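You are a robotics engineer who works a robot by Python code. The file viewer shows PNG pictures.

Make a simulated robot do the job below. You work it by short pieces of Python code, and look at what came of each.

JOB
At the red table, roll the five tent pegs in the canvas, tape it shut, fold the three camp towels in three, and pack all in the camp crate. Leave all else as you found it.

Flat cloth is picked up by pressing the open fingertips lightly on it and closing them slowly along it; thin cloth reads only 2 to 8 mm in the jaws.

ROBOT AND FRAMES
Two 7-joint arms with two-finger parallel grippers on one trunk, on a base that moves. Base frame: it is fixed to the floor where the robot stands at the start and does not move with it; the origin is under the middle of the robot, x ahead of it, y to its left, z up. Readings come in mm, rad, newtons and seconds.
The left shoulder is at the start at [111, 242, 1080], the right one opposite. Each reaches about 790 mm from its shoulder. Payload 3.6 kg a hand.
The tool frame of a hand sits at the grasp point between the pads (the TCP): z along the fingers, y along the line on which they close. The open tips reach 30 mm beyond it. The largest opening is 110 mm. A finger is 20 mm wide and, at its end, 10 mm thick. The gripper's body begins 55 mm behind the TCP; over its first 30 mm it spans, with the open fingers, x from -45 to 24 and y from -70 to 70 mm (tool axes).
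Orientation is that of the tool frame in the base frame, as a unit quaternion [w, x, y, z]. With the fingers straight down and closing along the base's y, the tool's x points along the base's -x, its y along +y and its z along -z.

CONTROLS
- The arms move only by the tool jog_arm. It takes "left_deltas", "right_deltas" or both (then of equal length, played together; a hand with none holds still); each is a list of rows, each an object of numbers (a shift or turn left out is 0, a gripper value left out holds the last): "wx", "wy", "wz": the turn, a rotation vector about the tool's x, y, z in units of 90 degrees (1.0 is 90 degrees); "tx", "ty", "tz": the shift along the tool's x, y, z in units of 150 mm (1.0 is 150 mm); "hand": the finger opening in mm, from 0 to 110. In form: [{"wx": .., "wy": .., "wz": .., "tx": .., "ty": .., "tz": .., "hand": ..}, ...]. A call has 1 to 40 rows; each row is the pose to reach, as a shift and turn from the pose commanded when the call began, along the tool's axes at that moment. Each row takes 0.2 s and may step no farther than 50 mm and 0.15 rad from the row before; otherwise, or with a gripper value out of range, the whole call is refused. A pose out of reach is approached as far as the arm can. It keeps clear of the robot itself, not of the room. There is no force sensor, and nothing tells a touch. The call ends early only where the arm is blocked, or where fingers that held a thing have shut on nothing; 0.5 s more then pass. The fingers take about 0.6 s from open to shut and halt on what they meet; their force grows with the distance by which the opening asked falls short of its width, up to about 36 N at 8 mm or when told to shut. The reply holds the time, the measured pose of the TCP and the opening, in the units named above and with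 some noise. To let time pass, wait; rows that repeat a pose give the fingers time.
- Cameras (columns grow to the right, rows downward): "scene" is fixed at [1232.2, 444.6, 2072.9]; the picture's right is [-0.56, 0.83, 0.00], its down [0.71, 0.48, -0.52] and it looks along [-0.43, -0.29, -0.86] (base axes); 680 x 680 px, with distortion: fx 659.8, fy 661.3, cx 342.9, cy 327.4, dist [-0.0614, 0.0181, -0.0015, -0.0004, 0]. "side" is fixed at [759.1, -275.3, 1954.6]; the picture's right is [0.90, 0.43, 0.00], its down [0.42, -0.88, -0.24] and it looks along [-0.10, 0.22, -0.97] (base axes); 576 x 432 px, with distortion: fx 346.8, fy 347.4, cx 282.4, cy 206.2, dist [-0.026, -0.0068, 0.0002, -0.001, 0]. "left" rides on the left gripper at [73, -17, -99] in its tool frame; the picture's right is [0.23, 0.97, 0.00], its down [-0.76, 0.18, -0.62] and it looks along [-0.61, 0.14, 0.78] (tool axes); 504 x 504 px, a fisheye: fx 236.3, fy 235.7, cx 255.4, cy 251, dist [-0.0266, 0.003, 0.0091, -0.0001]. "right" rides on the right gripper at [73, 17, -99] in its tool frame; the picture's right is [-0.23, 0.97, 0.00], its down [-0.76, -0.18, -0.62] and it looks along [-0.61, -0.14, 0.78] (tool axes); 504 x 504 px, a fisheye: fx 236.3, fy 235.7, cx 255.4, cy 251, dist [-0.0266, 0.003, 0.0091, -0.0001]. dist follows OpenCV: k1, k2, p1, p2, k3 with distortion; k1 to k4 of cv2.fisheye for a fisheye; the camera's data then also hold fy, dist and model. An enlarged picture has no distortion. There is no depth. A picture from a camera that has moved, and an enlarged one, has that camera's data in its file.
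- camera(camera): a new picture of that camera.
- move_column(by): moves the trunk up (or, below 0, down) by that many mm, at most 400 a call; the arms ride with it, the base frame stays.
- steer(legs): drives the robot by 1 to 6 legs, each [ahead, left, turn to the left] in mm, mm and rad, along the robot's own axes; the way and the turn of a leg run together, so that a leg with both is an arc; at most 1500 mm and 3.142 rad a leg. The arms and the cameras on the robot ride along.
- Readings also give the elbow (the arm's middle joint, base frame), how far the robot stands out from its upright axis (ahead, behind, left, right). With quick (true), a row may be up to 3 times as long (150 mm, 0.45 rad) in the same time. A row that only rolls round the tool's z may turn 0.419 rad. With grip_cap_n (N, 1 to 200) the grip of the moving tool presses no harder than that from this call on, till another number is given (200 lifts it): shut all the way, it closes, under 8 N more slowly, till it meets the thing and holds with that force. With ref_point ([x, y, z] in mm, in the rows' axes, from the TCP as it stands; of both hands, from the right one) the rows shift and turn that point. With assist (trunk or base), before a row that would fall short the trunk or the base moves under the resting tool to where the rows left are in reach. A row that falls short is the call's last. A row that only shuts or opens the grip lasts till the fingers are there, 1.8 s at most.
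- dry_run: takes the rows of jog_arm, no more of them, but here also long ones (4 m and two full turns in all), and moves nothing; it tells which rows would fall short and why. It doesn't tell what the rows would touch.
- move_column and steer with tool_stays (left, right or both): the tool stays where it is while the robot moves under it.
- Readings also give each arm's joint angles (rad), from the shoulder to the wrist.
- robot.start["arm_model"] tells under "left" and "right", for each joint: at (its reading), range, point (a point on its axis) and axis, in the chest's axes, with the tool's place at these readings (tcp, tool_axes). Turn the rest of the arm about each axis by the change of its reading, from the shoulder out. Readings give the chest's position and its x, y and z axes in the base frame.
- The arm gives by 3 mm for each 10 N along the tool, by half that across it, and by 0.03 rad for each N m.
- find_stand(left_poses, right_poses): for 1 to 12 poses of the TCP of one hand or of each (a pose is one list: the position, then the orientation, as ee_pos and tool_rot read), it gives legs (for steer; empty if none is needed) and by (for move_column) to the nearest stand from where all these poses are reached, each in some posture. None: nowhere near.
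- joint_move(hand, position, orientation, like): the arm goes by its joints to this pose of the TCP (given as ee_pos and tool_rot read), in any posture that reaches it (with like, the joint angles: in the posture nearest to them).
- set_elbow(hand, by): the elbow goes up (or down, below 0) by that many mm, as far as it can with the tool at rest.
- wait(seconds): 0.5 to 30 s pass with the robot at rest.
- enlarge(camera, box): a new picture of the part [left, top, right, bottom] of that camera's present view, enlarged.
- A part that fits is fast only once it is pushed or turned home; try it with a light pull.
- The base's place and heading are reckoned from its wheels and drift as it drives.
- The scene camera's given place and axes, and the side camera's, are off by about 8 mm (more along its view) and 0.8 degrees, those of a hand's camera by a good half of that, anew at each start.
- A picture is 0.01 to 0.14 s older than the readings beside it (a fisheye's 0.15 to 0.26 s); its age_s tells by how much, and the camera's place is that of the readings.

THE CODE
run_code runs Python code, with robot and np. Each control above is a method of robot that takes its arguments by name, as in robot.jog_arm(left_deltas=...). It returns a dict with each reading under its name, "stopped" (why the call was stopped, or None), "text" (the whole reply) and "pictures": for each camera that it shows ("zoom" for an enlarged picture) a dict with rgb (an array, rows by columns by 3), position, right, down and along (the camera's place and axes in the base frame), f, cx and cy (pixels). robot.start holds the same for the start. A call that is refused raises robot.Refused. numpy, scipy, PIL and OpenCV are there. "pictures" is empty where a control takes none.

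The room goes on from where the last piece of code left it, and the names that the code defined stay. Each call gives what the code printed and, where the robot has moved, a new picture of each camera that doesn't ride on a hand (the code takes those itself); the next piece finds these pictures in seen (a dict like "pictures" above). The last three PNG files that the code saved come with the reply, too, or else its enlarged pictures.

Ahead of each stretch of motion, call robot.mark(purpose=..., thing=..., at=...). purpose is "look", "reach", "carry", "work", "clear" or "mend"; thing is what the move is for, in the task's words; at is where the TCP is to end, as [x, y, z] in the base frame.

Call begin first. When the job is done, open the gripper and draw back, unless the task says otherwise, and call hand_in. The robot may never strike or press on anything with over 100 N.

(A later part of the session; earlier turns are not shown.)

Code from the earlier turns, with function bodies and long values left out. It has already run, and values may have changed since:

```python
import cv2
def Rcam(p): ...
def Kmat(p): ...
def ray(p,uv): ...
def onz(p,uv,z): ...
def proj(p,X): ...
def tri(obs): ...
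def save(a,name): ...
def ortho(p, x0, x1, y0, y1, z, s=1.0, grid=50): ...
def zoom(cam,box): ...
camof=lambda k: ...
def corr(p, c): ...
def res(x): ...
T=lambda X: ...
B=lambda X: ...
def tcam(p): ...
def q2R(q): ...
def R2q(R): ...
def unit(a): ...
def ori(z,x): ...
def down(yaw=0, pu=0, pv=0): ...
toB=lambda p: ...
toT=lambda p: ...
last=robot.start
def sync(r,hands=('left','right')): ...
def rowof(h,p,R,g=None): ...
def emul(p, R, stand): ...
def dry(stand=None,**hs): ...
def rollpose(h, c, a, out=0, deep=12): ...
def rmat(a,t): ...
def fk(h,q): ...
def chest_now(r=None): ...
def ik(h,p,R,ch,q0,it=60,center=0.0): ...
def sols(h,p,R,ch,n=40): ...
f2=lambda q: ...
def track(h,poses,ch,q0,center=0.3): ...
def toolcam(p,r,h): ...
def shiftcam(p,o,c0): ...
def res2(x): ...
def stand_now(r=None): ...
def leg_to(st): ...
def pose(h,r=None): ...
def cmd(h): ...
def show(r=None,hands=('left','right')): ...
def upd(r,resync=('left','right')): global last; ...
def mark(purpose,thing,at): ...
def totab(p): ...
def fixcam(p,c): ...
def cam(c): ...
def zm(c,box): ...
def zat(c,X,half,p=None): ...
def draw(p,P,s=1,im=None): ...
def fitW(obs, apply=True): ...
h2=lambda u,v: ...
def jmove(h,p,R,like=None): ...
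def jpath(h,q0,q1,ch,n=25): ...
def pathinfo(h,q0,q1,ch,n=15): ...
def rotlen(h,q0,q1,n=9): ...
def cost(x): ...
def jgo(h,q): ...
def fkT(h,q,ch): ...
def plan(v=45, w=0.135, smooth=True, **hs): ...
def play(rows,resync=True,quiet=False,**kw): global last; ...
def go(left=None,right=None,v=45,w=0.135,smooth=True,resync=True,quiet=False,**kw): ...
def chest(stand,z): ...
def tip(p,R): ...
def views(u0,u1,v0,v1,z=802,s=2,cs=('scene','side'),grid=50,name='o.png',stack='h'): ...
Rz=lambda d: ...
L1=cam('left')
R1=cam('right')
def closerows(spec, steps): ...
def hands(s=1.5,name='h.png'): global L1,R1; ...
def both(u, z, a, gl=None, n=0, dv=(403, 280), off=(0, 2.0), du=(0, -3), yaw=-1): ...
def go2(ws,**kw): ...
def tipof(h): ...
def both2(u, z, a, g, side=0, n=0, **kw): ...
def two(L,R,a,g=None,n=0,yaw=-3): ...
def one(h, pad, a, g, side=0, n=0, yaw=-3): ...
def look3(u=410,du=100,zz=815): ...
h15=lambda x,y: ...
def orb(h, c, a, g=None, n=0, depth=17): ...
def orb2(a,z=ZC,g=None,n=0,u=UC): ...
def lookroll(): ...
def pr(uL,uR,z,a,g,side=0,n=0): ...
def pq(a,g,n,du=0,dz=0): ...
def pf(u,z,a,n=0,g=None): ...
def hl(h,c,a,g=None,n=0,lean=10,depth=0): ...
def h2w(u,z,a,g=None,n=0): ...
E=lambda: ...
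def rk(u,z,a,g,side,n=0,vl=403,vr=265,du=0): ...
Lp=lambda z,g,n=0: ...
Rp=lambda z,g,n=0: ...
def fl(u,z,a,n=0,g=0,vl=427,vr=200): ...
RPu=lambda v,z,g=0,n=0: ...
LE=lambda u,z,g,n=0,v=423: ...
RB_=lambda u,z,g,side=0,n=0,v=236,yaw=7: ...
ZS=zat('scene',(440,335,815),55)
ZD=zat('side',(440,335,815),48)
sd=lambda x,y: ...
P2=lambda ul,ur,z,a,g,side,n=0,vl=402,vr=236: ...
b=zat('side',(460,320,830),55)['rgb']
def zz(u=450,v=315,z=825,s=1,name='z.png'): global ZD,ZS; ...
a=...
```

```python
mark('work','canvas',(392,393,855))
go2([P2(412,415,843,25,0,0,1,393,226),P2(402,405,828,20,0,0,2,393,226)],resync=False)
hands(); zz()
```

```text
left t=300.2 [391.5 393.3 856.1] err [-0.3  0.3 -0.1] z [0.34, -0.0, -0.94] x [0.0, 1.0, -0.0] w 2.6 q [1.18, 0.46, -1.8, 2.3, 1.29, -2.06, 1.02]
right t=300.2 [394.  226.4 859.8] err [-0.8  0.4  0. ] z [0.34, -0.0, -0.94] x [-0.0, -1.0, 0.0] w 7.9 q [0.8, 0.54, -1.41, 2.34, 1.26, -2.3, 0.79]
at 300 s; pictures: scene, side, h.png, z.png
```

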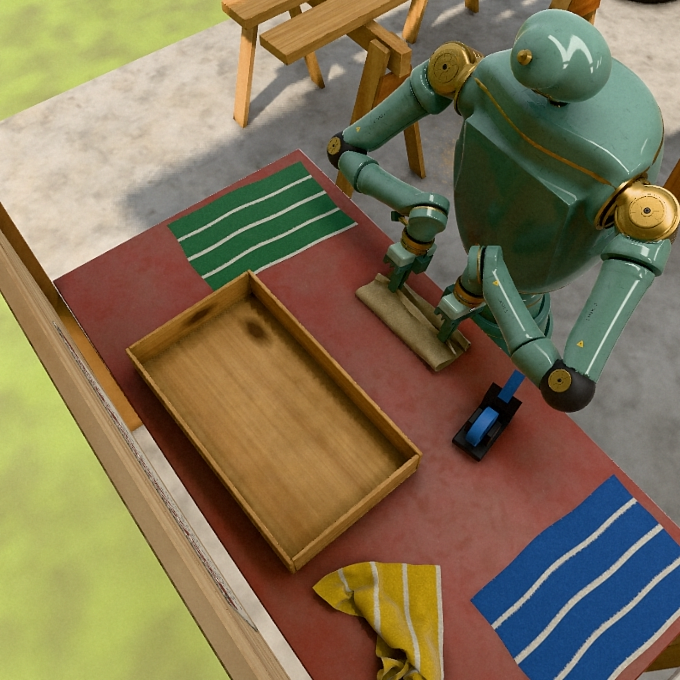

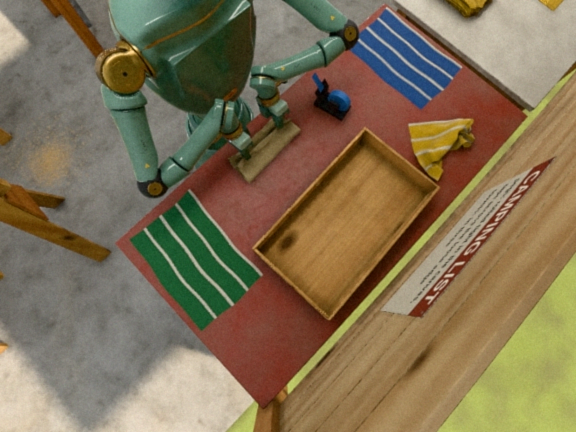

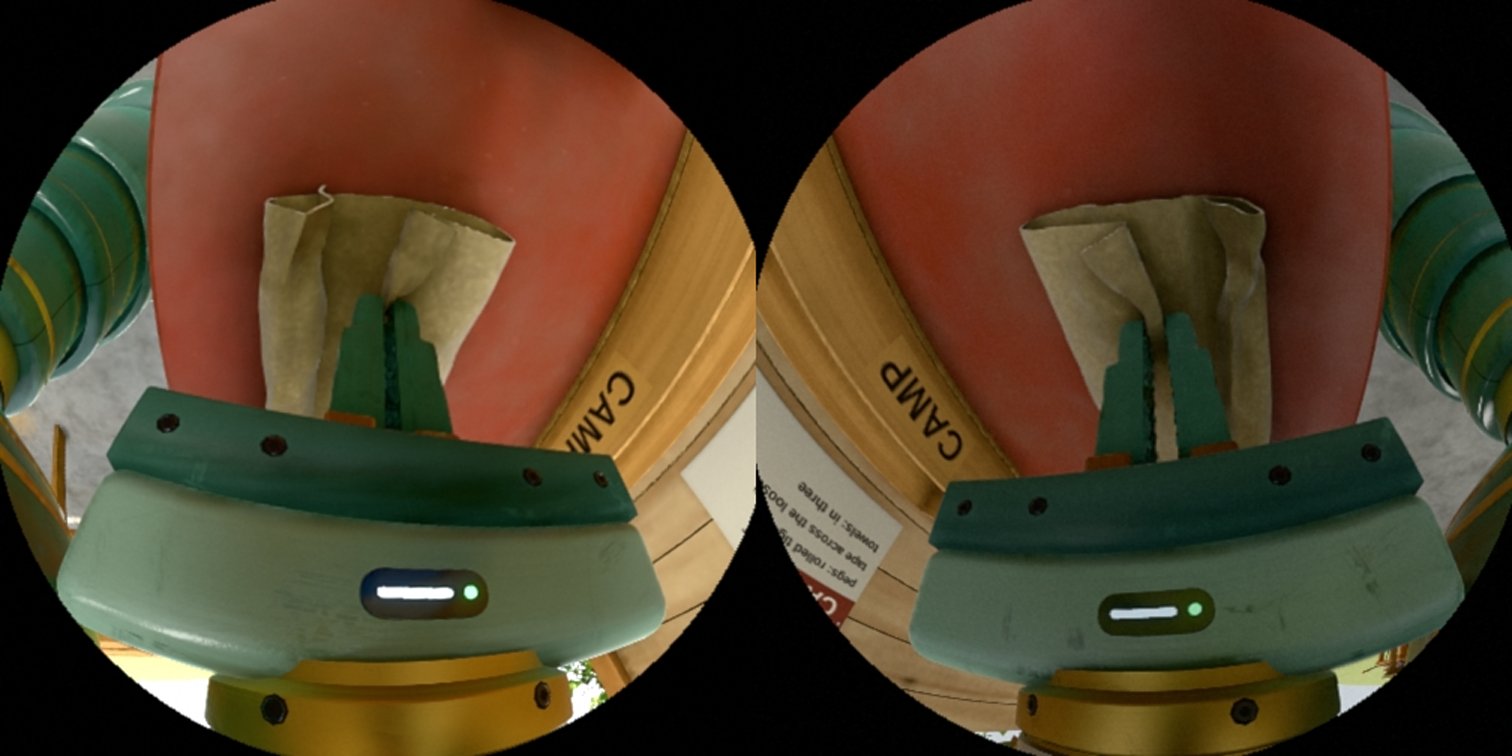

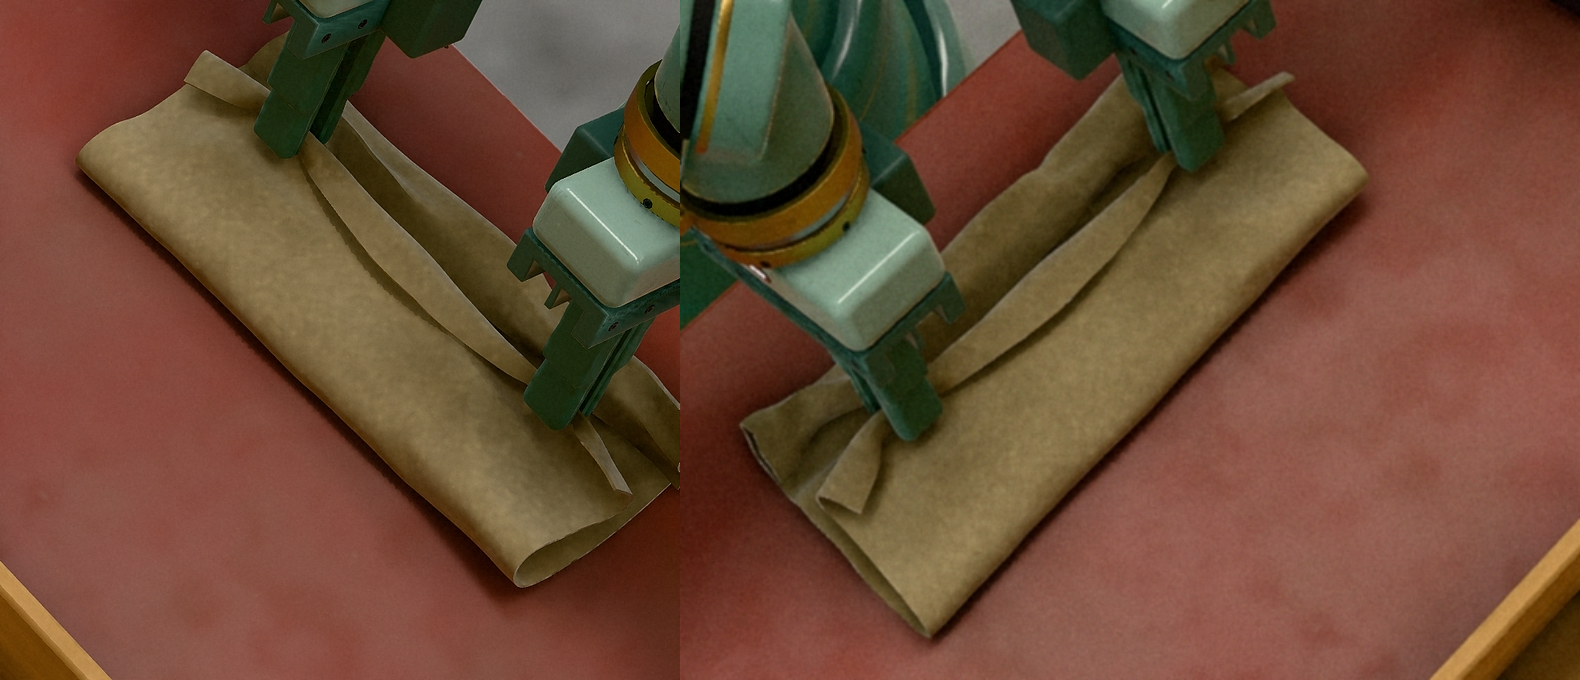

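```python
save(np.vstack([ortho(ZS,340,500,160,460,812,4,10)]),'a.png')
save(np.vstack([ortho(ZD,340,500,160,460,812,4,10)]),'b.png')
save(np.hstack([ortho(L1,340,500,340,460,812,5,10),ortho(R1,340,500,160,280,815,5,10)]),'c.png')
```

```text
at 300 s; pictures: a.png, b.png, c.png
```

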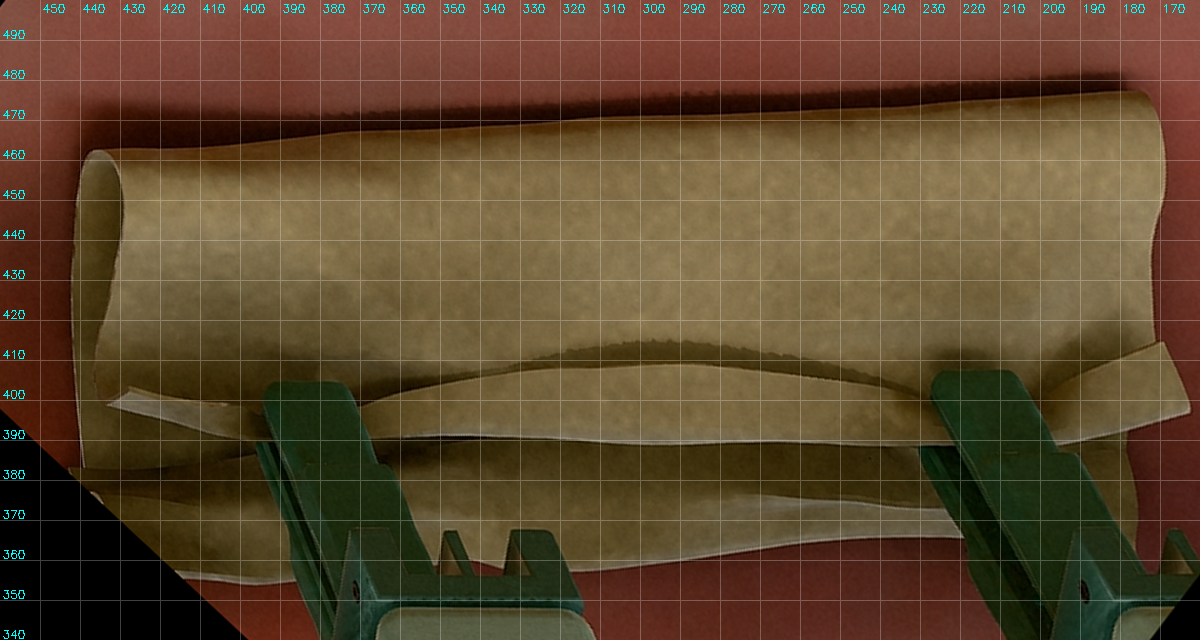

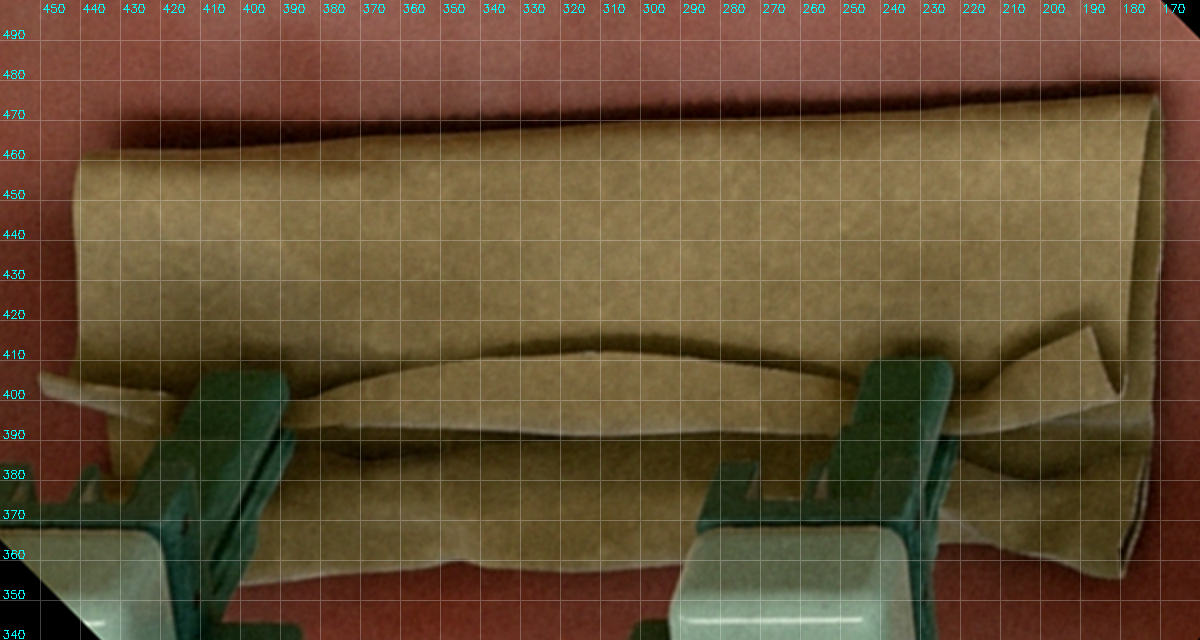

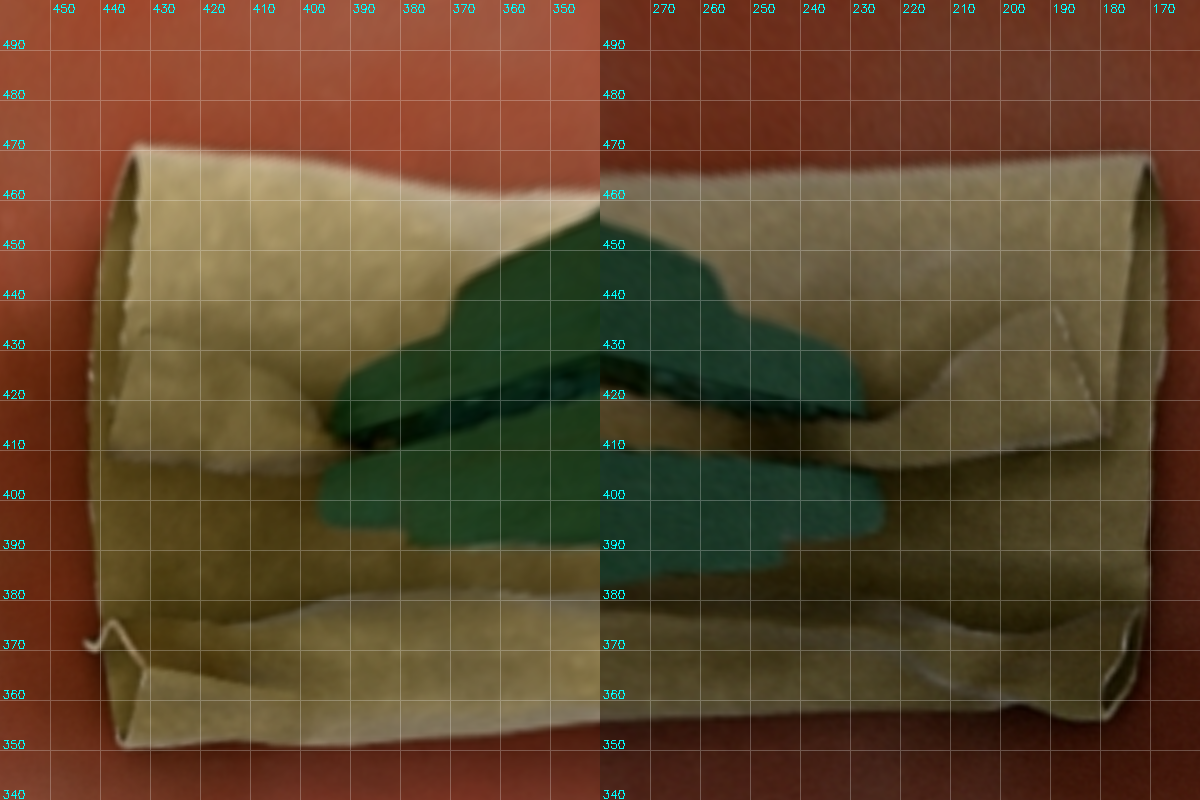

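```python
mark('work','canvas',(400,393,840))
go2([P2(402,400,818,12,0,0,1,393,226),P2(404,399,809,5,0,0,2,393,226)],resync=False)
hands(); zz()
save(np.vstack([ortho(ZS,340,500,160,460,812,4,10)]),'a.png')
```

```text
left t=301.4 [400.9 392.8 843.6] err [-0.5 -0.2  4.7] z [0.09, 0.0, -1.0] x [0.0, 1.0, 0.0] w 2.6 q [1.19, 0.48, -1.7, 2.15, 1.5, -1.87, 0.74]
right t=301.4 [395.4 226.2 842.5] err [-1.   0.2  0. ] z [0.09, 0.0, -1.0] x [0.0, -1.0, 0.0] w 7.9 q [0.83, 0.54, -1.33, 2.19, 1.51, -2.2, 0.66]
at 301 s; pictures: scene, side, h.png, z.png, a.png
```

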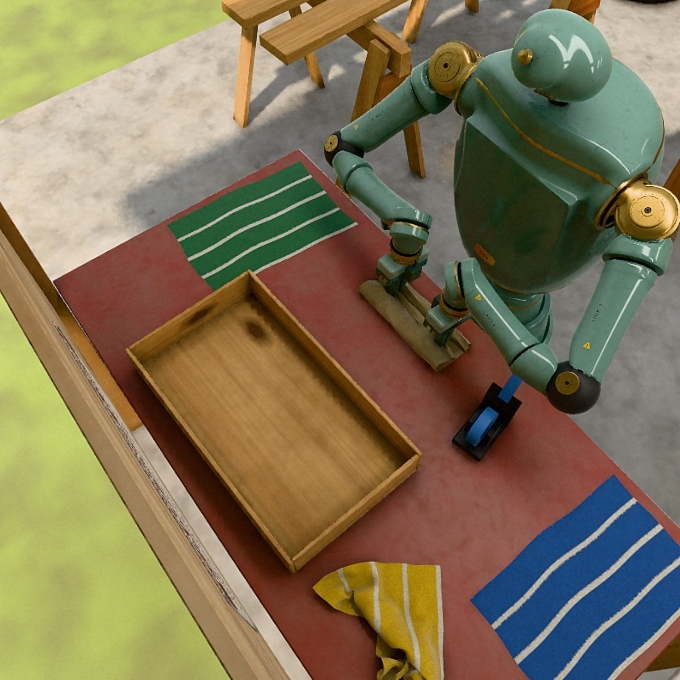

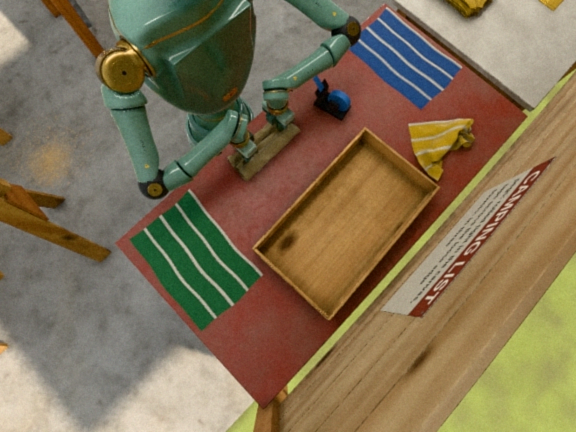

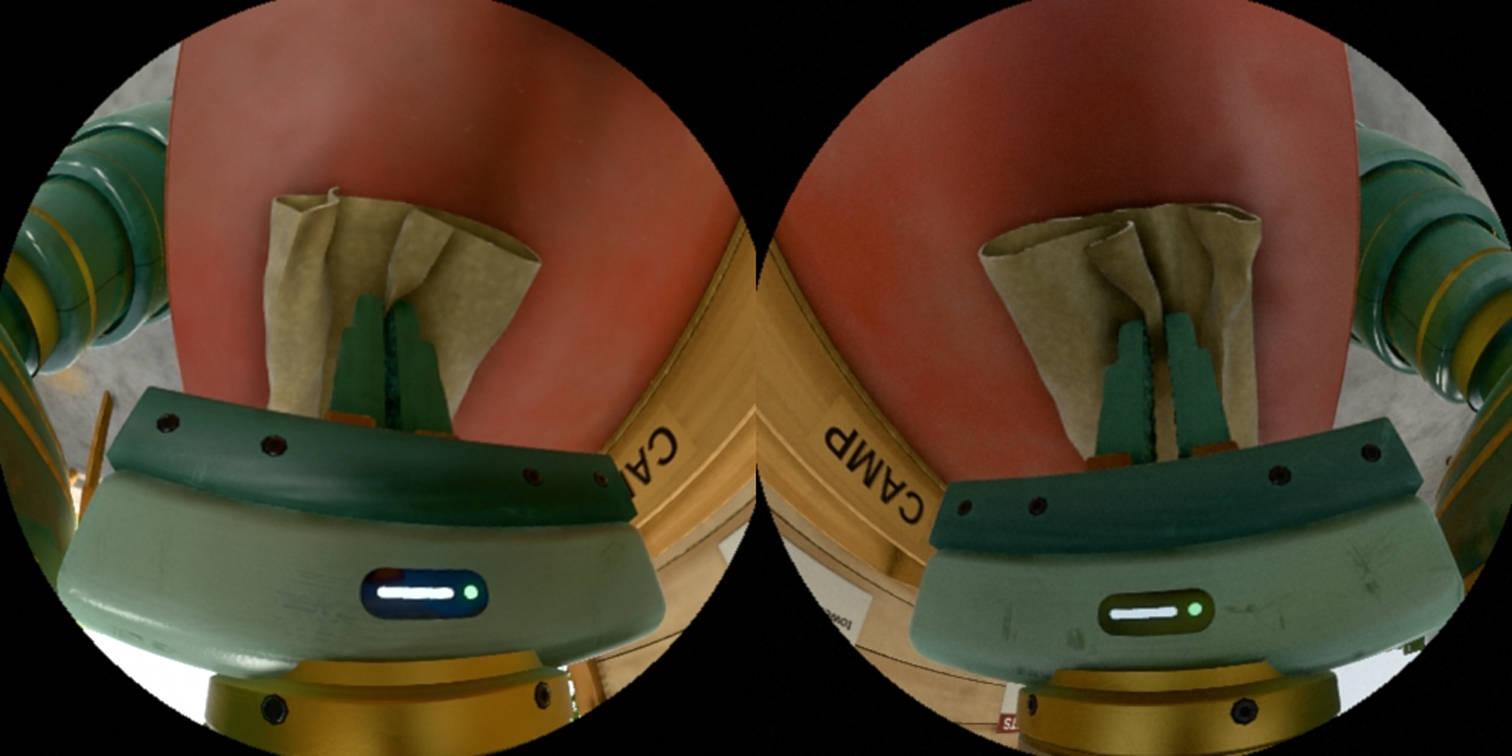

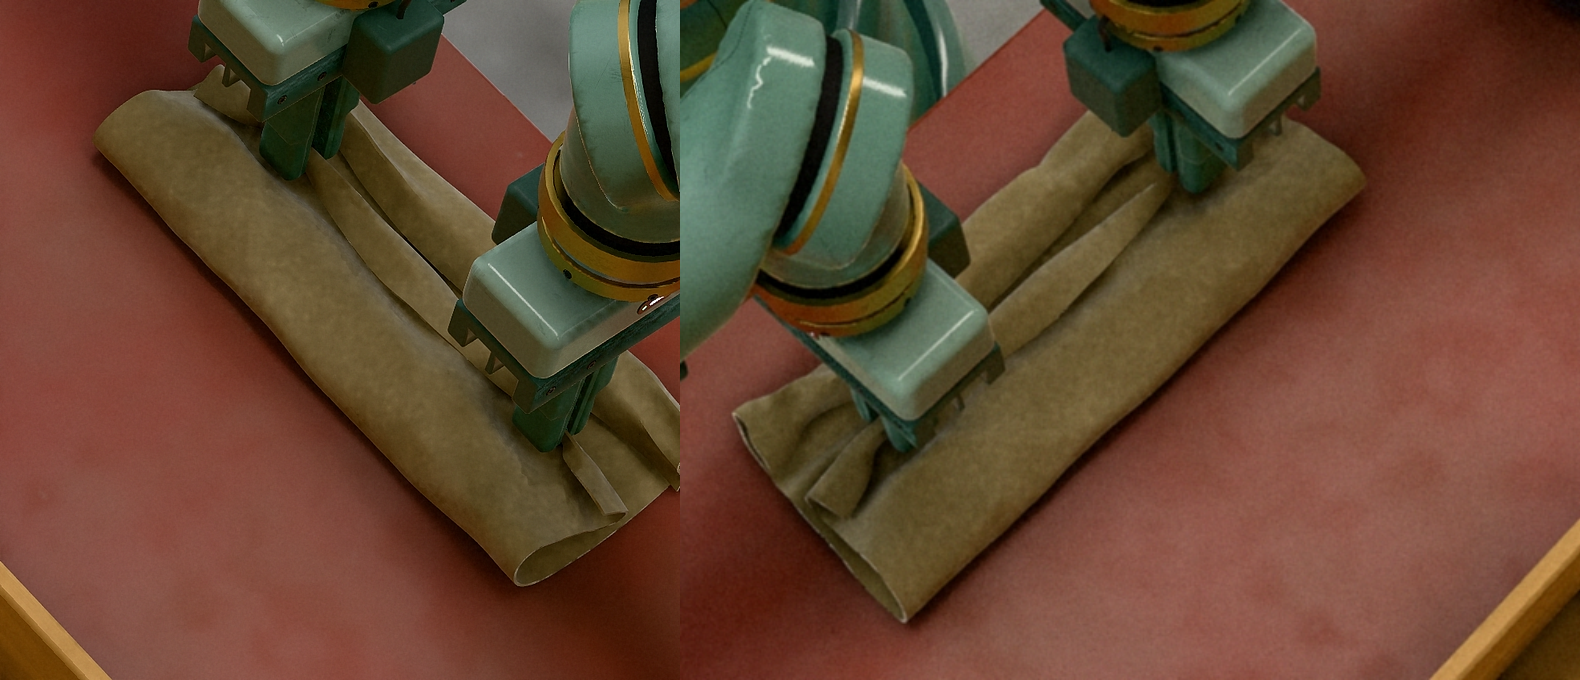

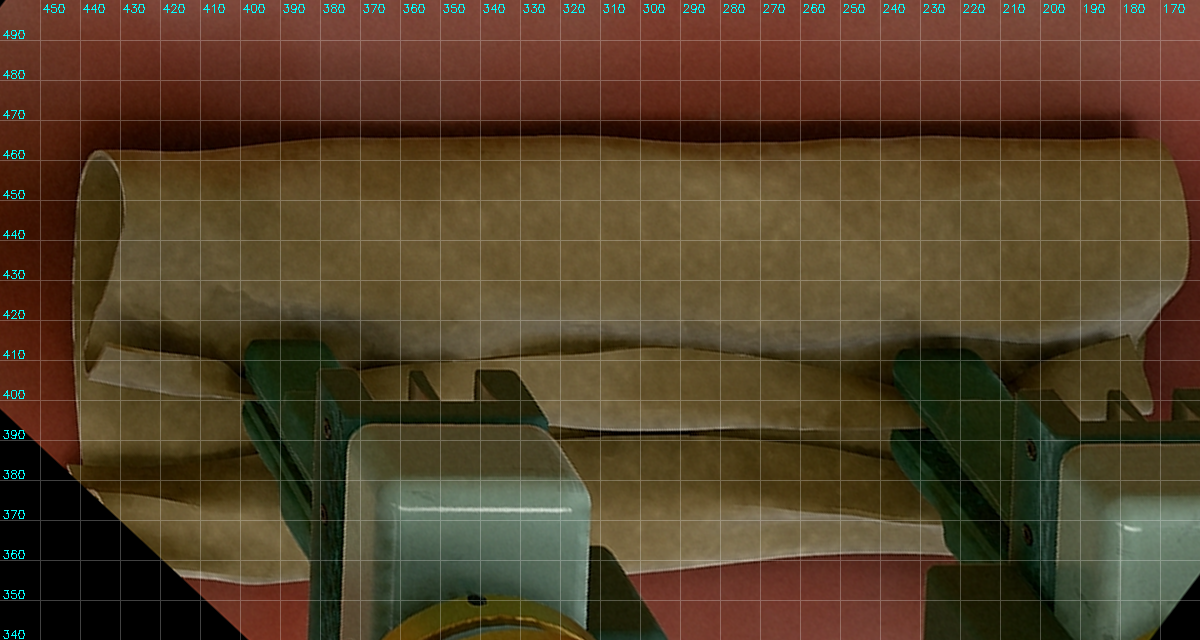

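```python
mark('clear','canvas',(378,393,875))
go2([(one('left',(404.5,393,814),5,0,1,1,yaw=0),one('right',(403,226,812.6),5,0,1,1,yaw=0)),
     (one('left',(404.5,393,814.5),4,18,1,3,yaw=0),one('right',(403,226,813.6),4,20,1,3,yaw=0)),
     (one('left',(403,393,828),2,18,1,2,yaw=0),one('right',(402,226,830),2,20,1,2,yaw=0)),
     (one('left',(396,398,845),0,44,1,2,yaw=0),one('right',(396,222,848),0,44,1,2,yaw=0))],resync=False,smooth=False)
hands(); zz(420)
save(np.hstack([ortho(L1,340,500,340,460,812,5,10),ortho(R1,340,500,160,280,815,5,10)]),'c.png')
```

```text
left t=303.4 [374.4 398.1 874.9] err [ 0.4  0.1 -0.1] z [-0.0, 0.0, -1.0] x [-0.0, 1.0, 0.0] w 44.6 q [1.27, 0.5, -1.69, 2.24, 1.68, -1.9, 0.82]
right t=303.4 [373.1 221.8 877.1] err [-0.9 -0.2 -0.9] z [-0.0, 0.0, -1.0] x [0.0, -1.0, -0.0] w 43.9 q [0.94, 0.56, -1.35, 2.29, 1.76, -2.27, 0.82]
at 303 s; pictures: scene, side, h.png, z.png, c.png
```

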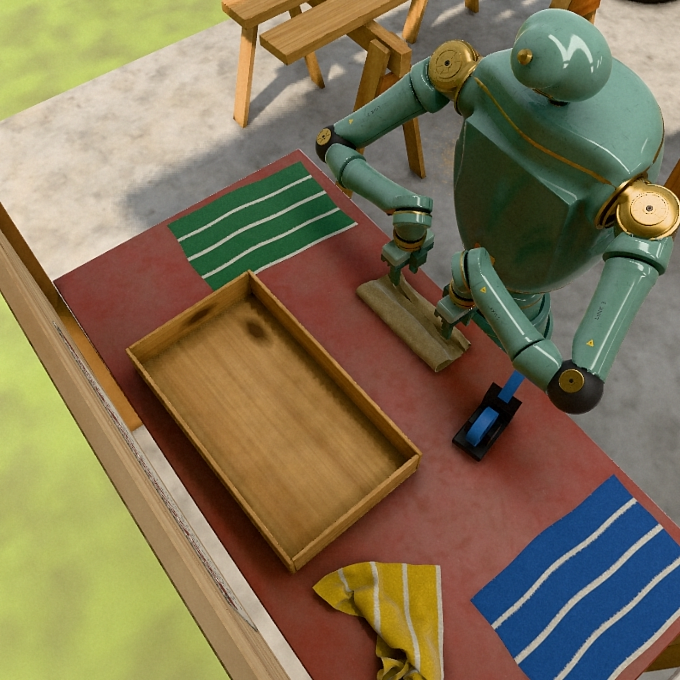

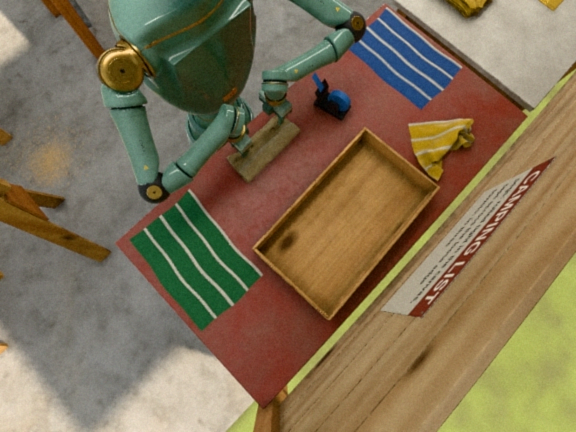

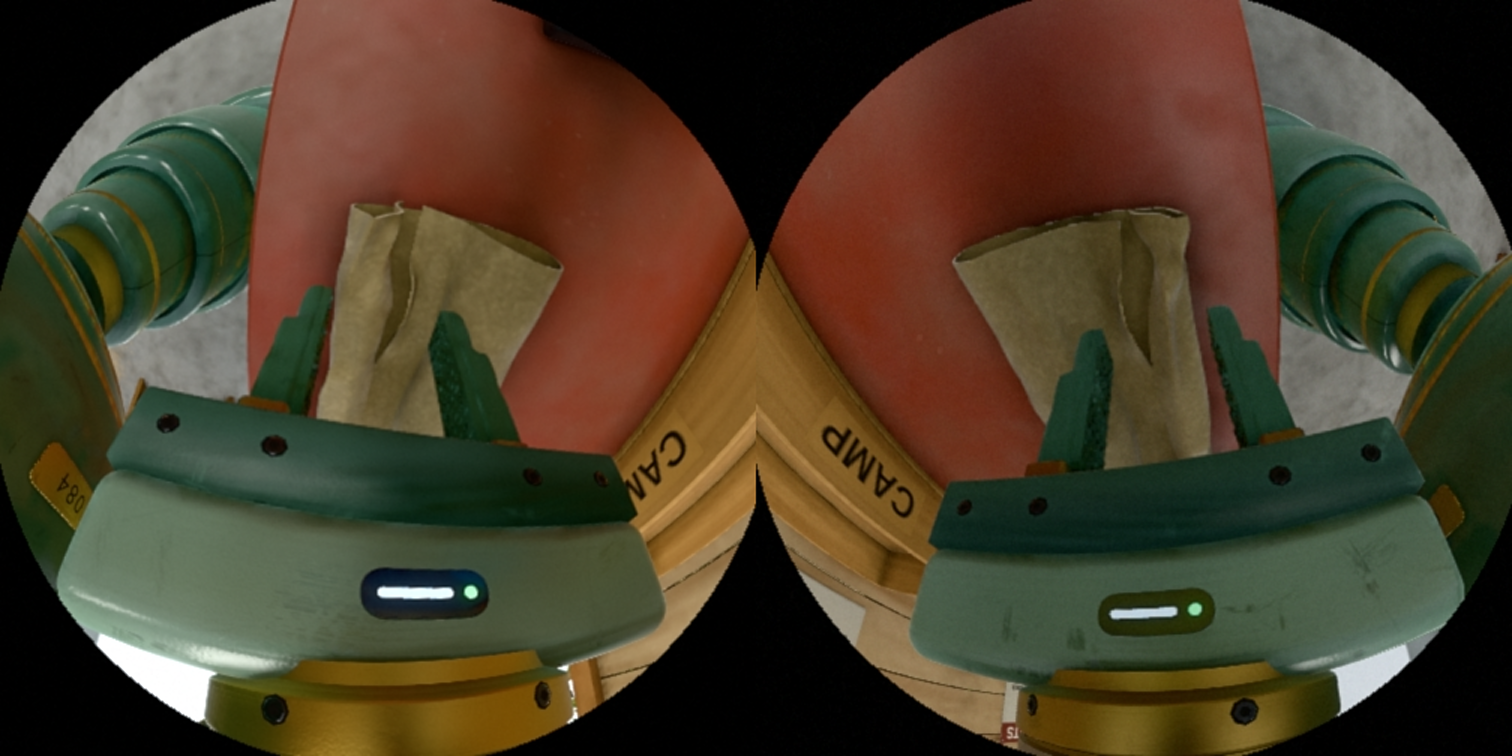

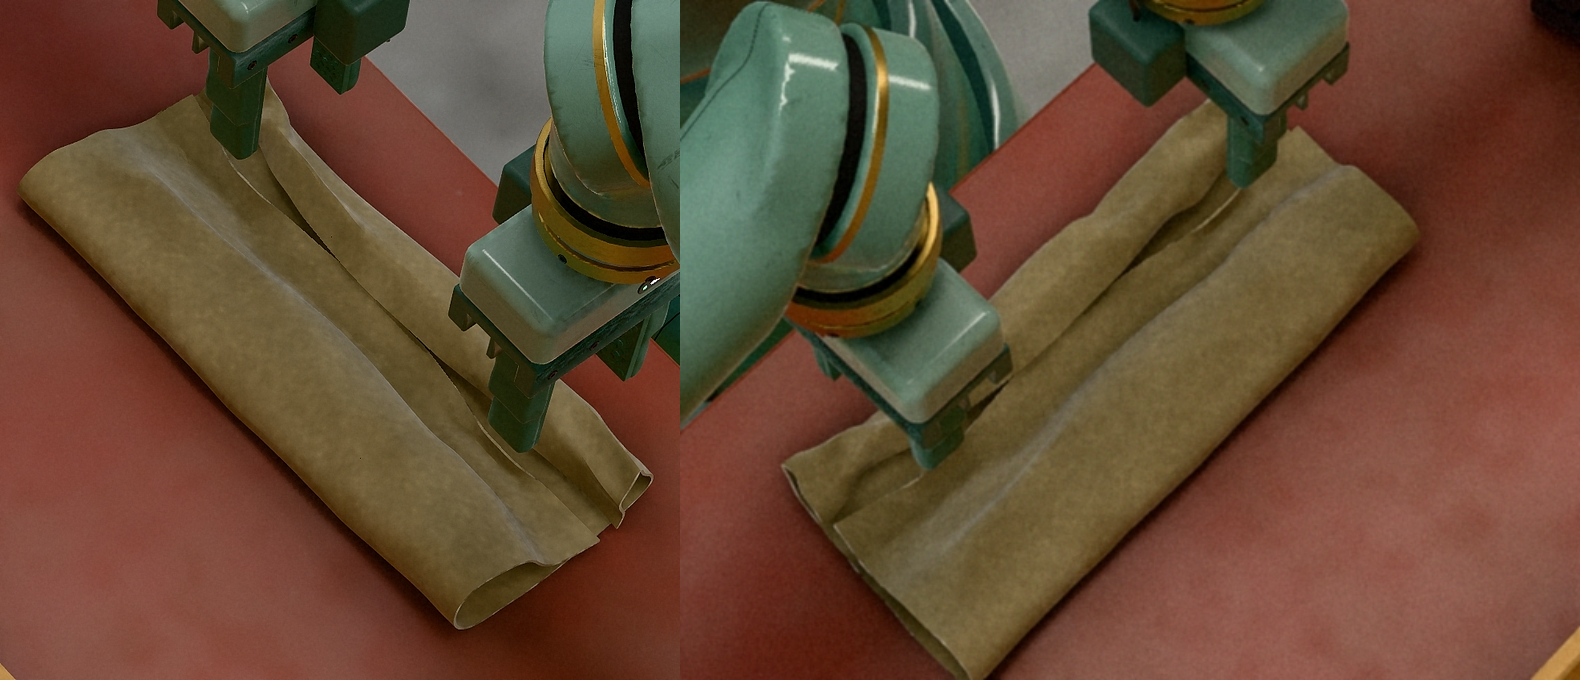

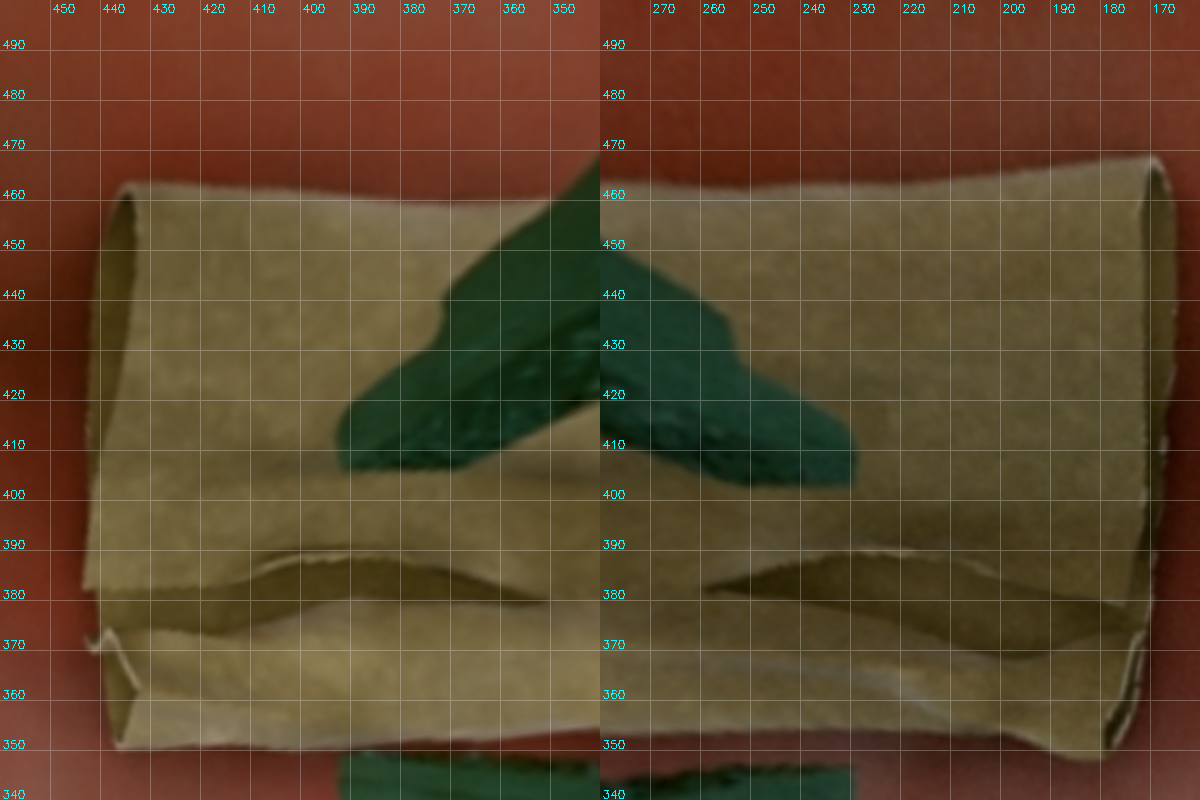

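```python
zl=zat('left',(385,405,806),70); zr=zat('right',(385,215,808),70)
save(np.hstack([zl['rgb'],zr['rgb']]),'z.png')
save(np.vstack([np.hstack([ortho(p,340,420,350,450,z,5,10) for p,z in((L1,803),(ZS,804),(ZD,804))]),np.hstack([ortho(p,340,420,165,265,z,5,10) for p,z in((R1,807),(ZS,804),(ZD,804))])]),'a.png')
print(L1['position'],R1['position'],ZS['position'],ZD['position'])
```

```text
[358.1 468.8 975.7] [361.4 141.7 976.6] [1017.5  824.9 2069.7] [ 811.5  -11.9 1957.8]
at 303 s; pictures: z.png, a.png
```

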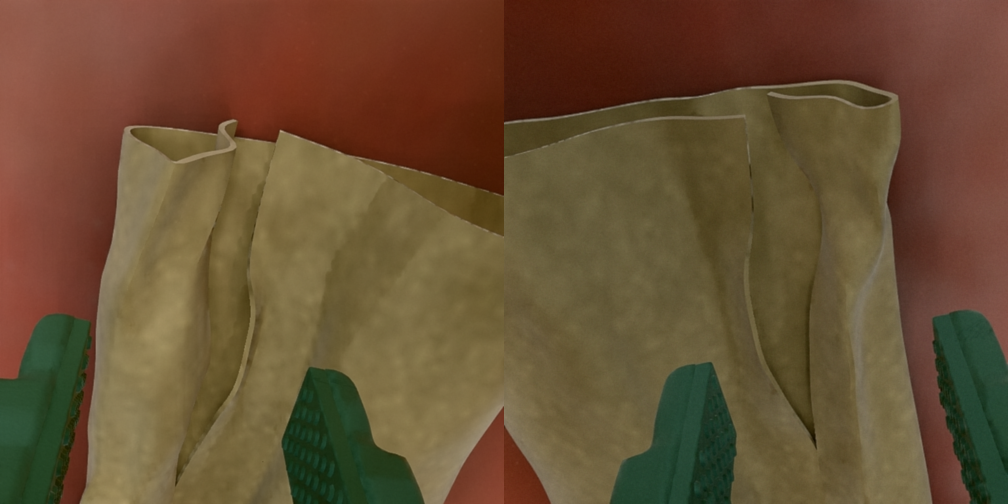

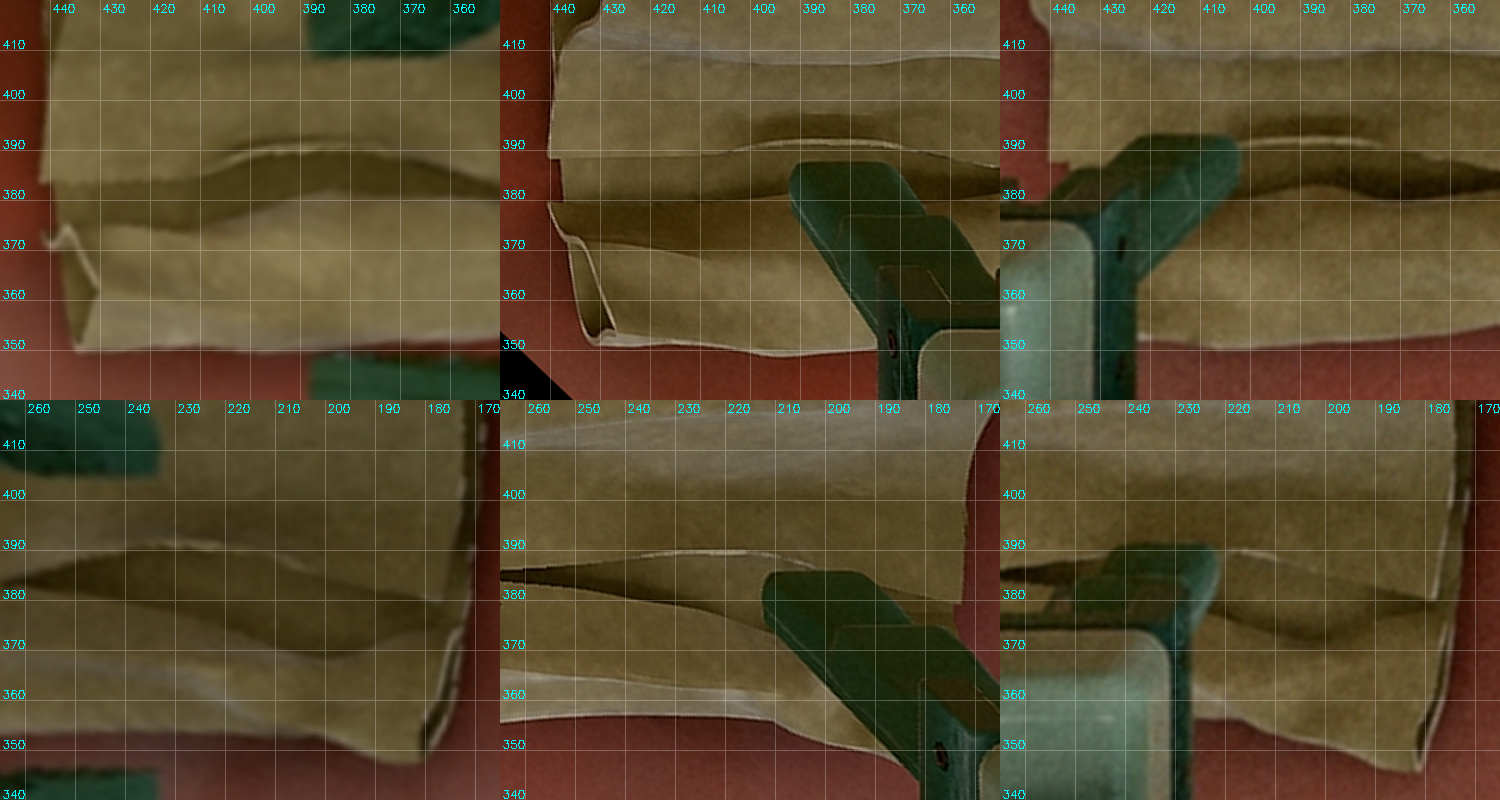

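```python
mark('reach','canvas',(393,395,834))
go2([(one('left',(401,395,824),4,15,1,2,yaw=0),one('right',(402,224,828),4,17,1,2,yaw=0)),
     (one('left',(401,395,804.3),4,15,1,3,yaw=0),one('right',(402,224,807.8),4,17,1,3,yaw=0))],resync=False,smooth=False); print(E())
zl=zat('left',(392,395,806),60); zr=zat('right',(392,224,808),60)
save(np.hstack([zl['rgb'],zr['rgb']]),'a.png'); zz(420)
```

```text
left t=304.8 [391.6 395.  833.3] err [ 0.2  0.  -0.4] z [0.07, 0.0, -1.0] x [0.0, 1.0, 0.0] w 14.5 q [1.17, 0.49, -1.71, 2.14, 1.49, -1.85, 0.73]
right t=304.8 [390.9 224.2 837. ] err [-0.5  0.2 -0.1] z [0.07, 0.0, -1.0] x [-0.0, -1.0, -0.0] w 16.8 q [0.8, 0.54, -1.32, 2.19, 1.51, -2.2, 0.65]
[-0.4, -0.1]
at 305 s; pictures: scene, side, a.png, z.png
```

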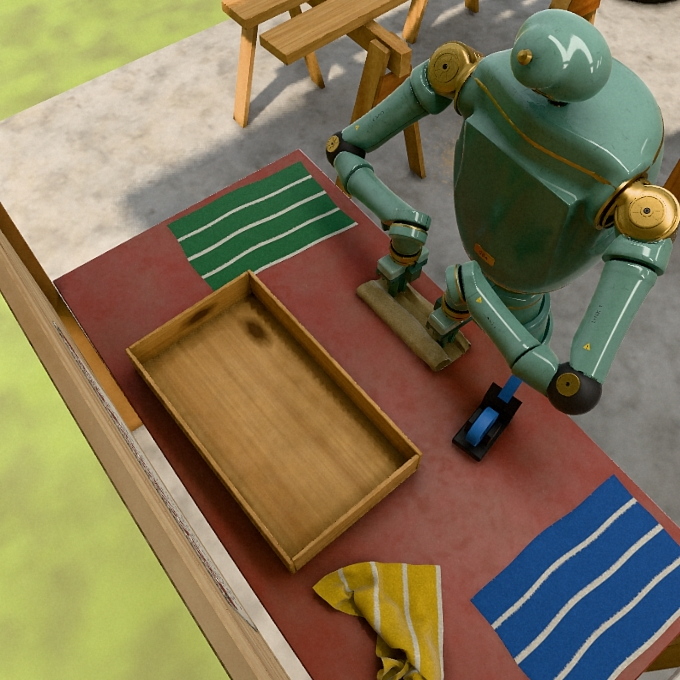

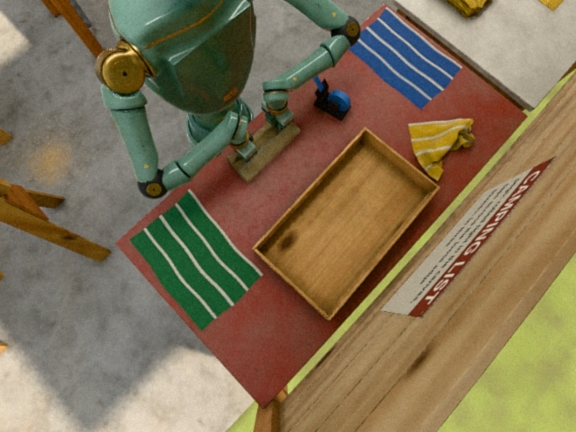

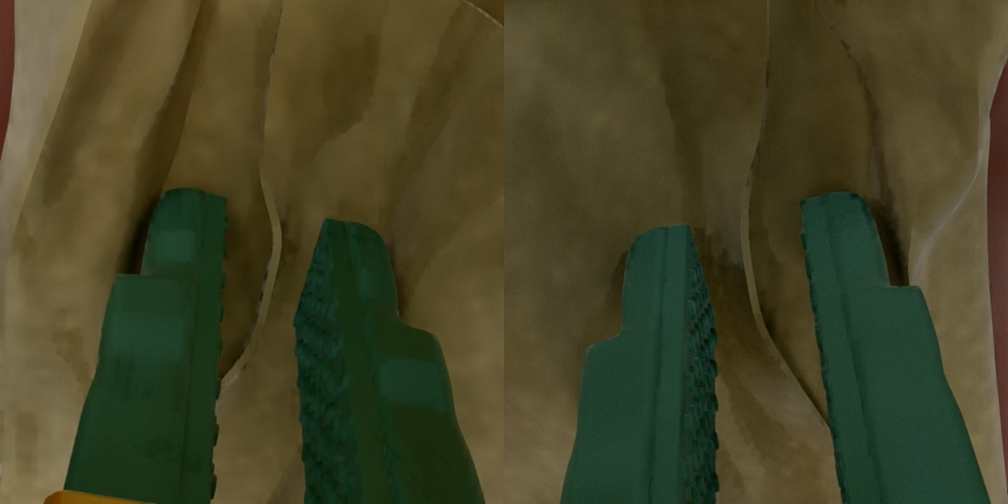

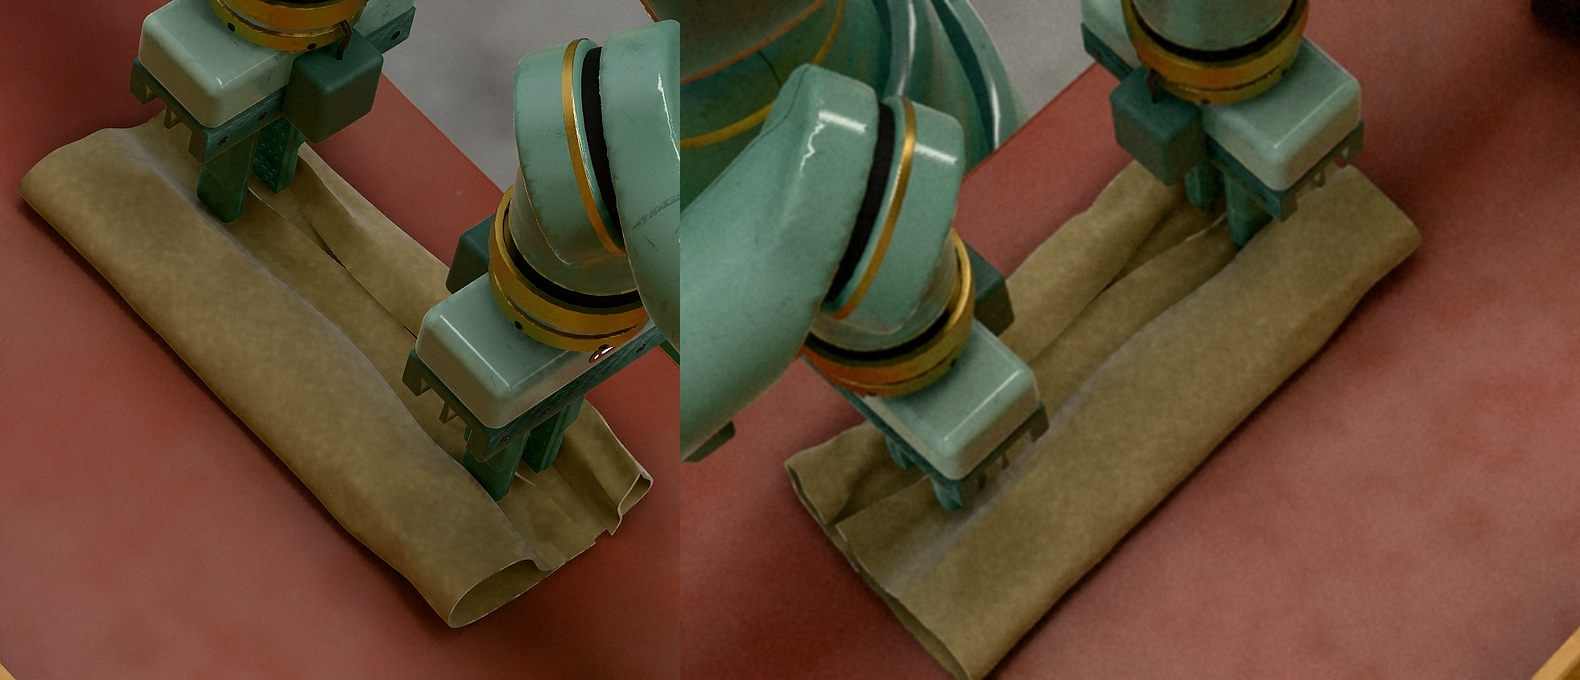

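```python
Q2=lambda ul,ur,z,a,g,side,n=0,vl=395,vr=224:(one('left',(ul,vl,z),a,g,side,n,yaw=0),one('right',(ur,vr,z+3.5),a,g,side,n,yaw=0))
go2([Q2(401,402,804.3,4,9,1,1),Q2(400.5,401.5,804.3,4,0,1,1),Q2(400.5,401.5,804.3,4,0,1,2)],resync=False,smooth=False)
print(last['left_width'],last['right_width'])
if min(last['left_width'],last['right_width'])>1.0:
    mark('work','canvas',(418,395,868))
    go2([Q2(400,401,822,8,0,0,1),Q2(408,409,838,14,0,0,1),Q2(426,427,844,20,0,0,2)],resync=False)
hands(); zz(430)
save(np.hstack([ortho(L1,340,500,340,460,812,5,10),ortho(R1,340,500,160,280,815,5,10)]),'c.png')
```

```text
left t=306.3 [398.3 395.2 834.2] err [-0.1  0.2 -0. ] z [0.07, 0.0, -1.0] x [0.0, 1.0, 0.0] w 1.7 q [1.18, 0.49, -1.7, 2.13, 1.5, -1.84, 0.71]
right t=306.3 [398.3 224.9 837.3] err [-1.1  0.9 -0.4] z [0.07, 0.0, -1.0] x [-0.0, -1.0, -0.0] w 2.0 q [0.81, 0.54, -1.31, 2.17, 1.52, -2.19, 0.63]
1.7 2.0
left t=307.7 [416.  394.5 871.6] err [ 0.2 -0.5 -0.6] z [0.34, -0.0, -0.94] x [0.0, 1.0, 0.0] w 1.7 q [1.24, 0.47, -1.75, 2.28, 1.34, -2.02, 0.95]
right t=307.7 [415.6 224.4 874.9] err [-1.1  0.4 -0.8] z [0.34, -0.0, -0.94] x [-0.0, -1.0, 0.0] w 2.0 q [0.85, 0.55, -1.37, 2.32, 1.33, -2.3, 0.77]
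at 308 s; pictures: scene, side, h.png, z.png, c.png
```

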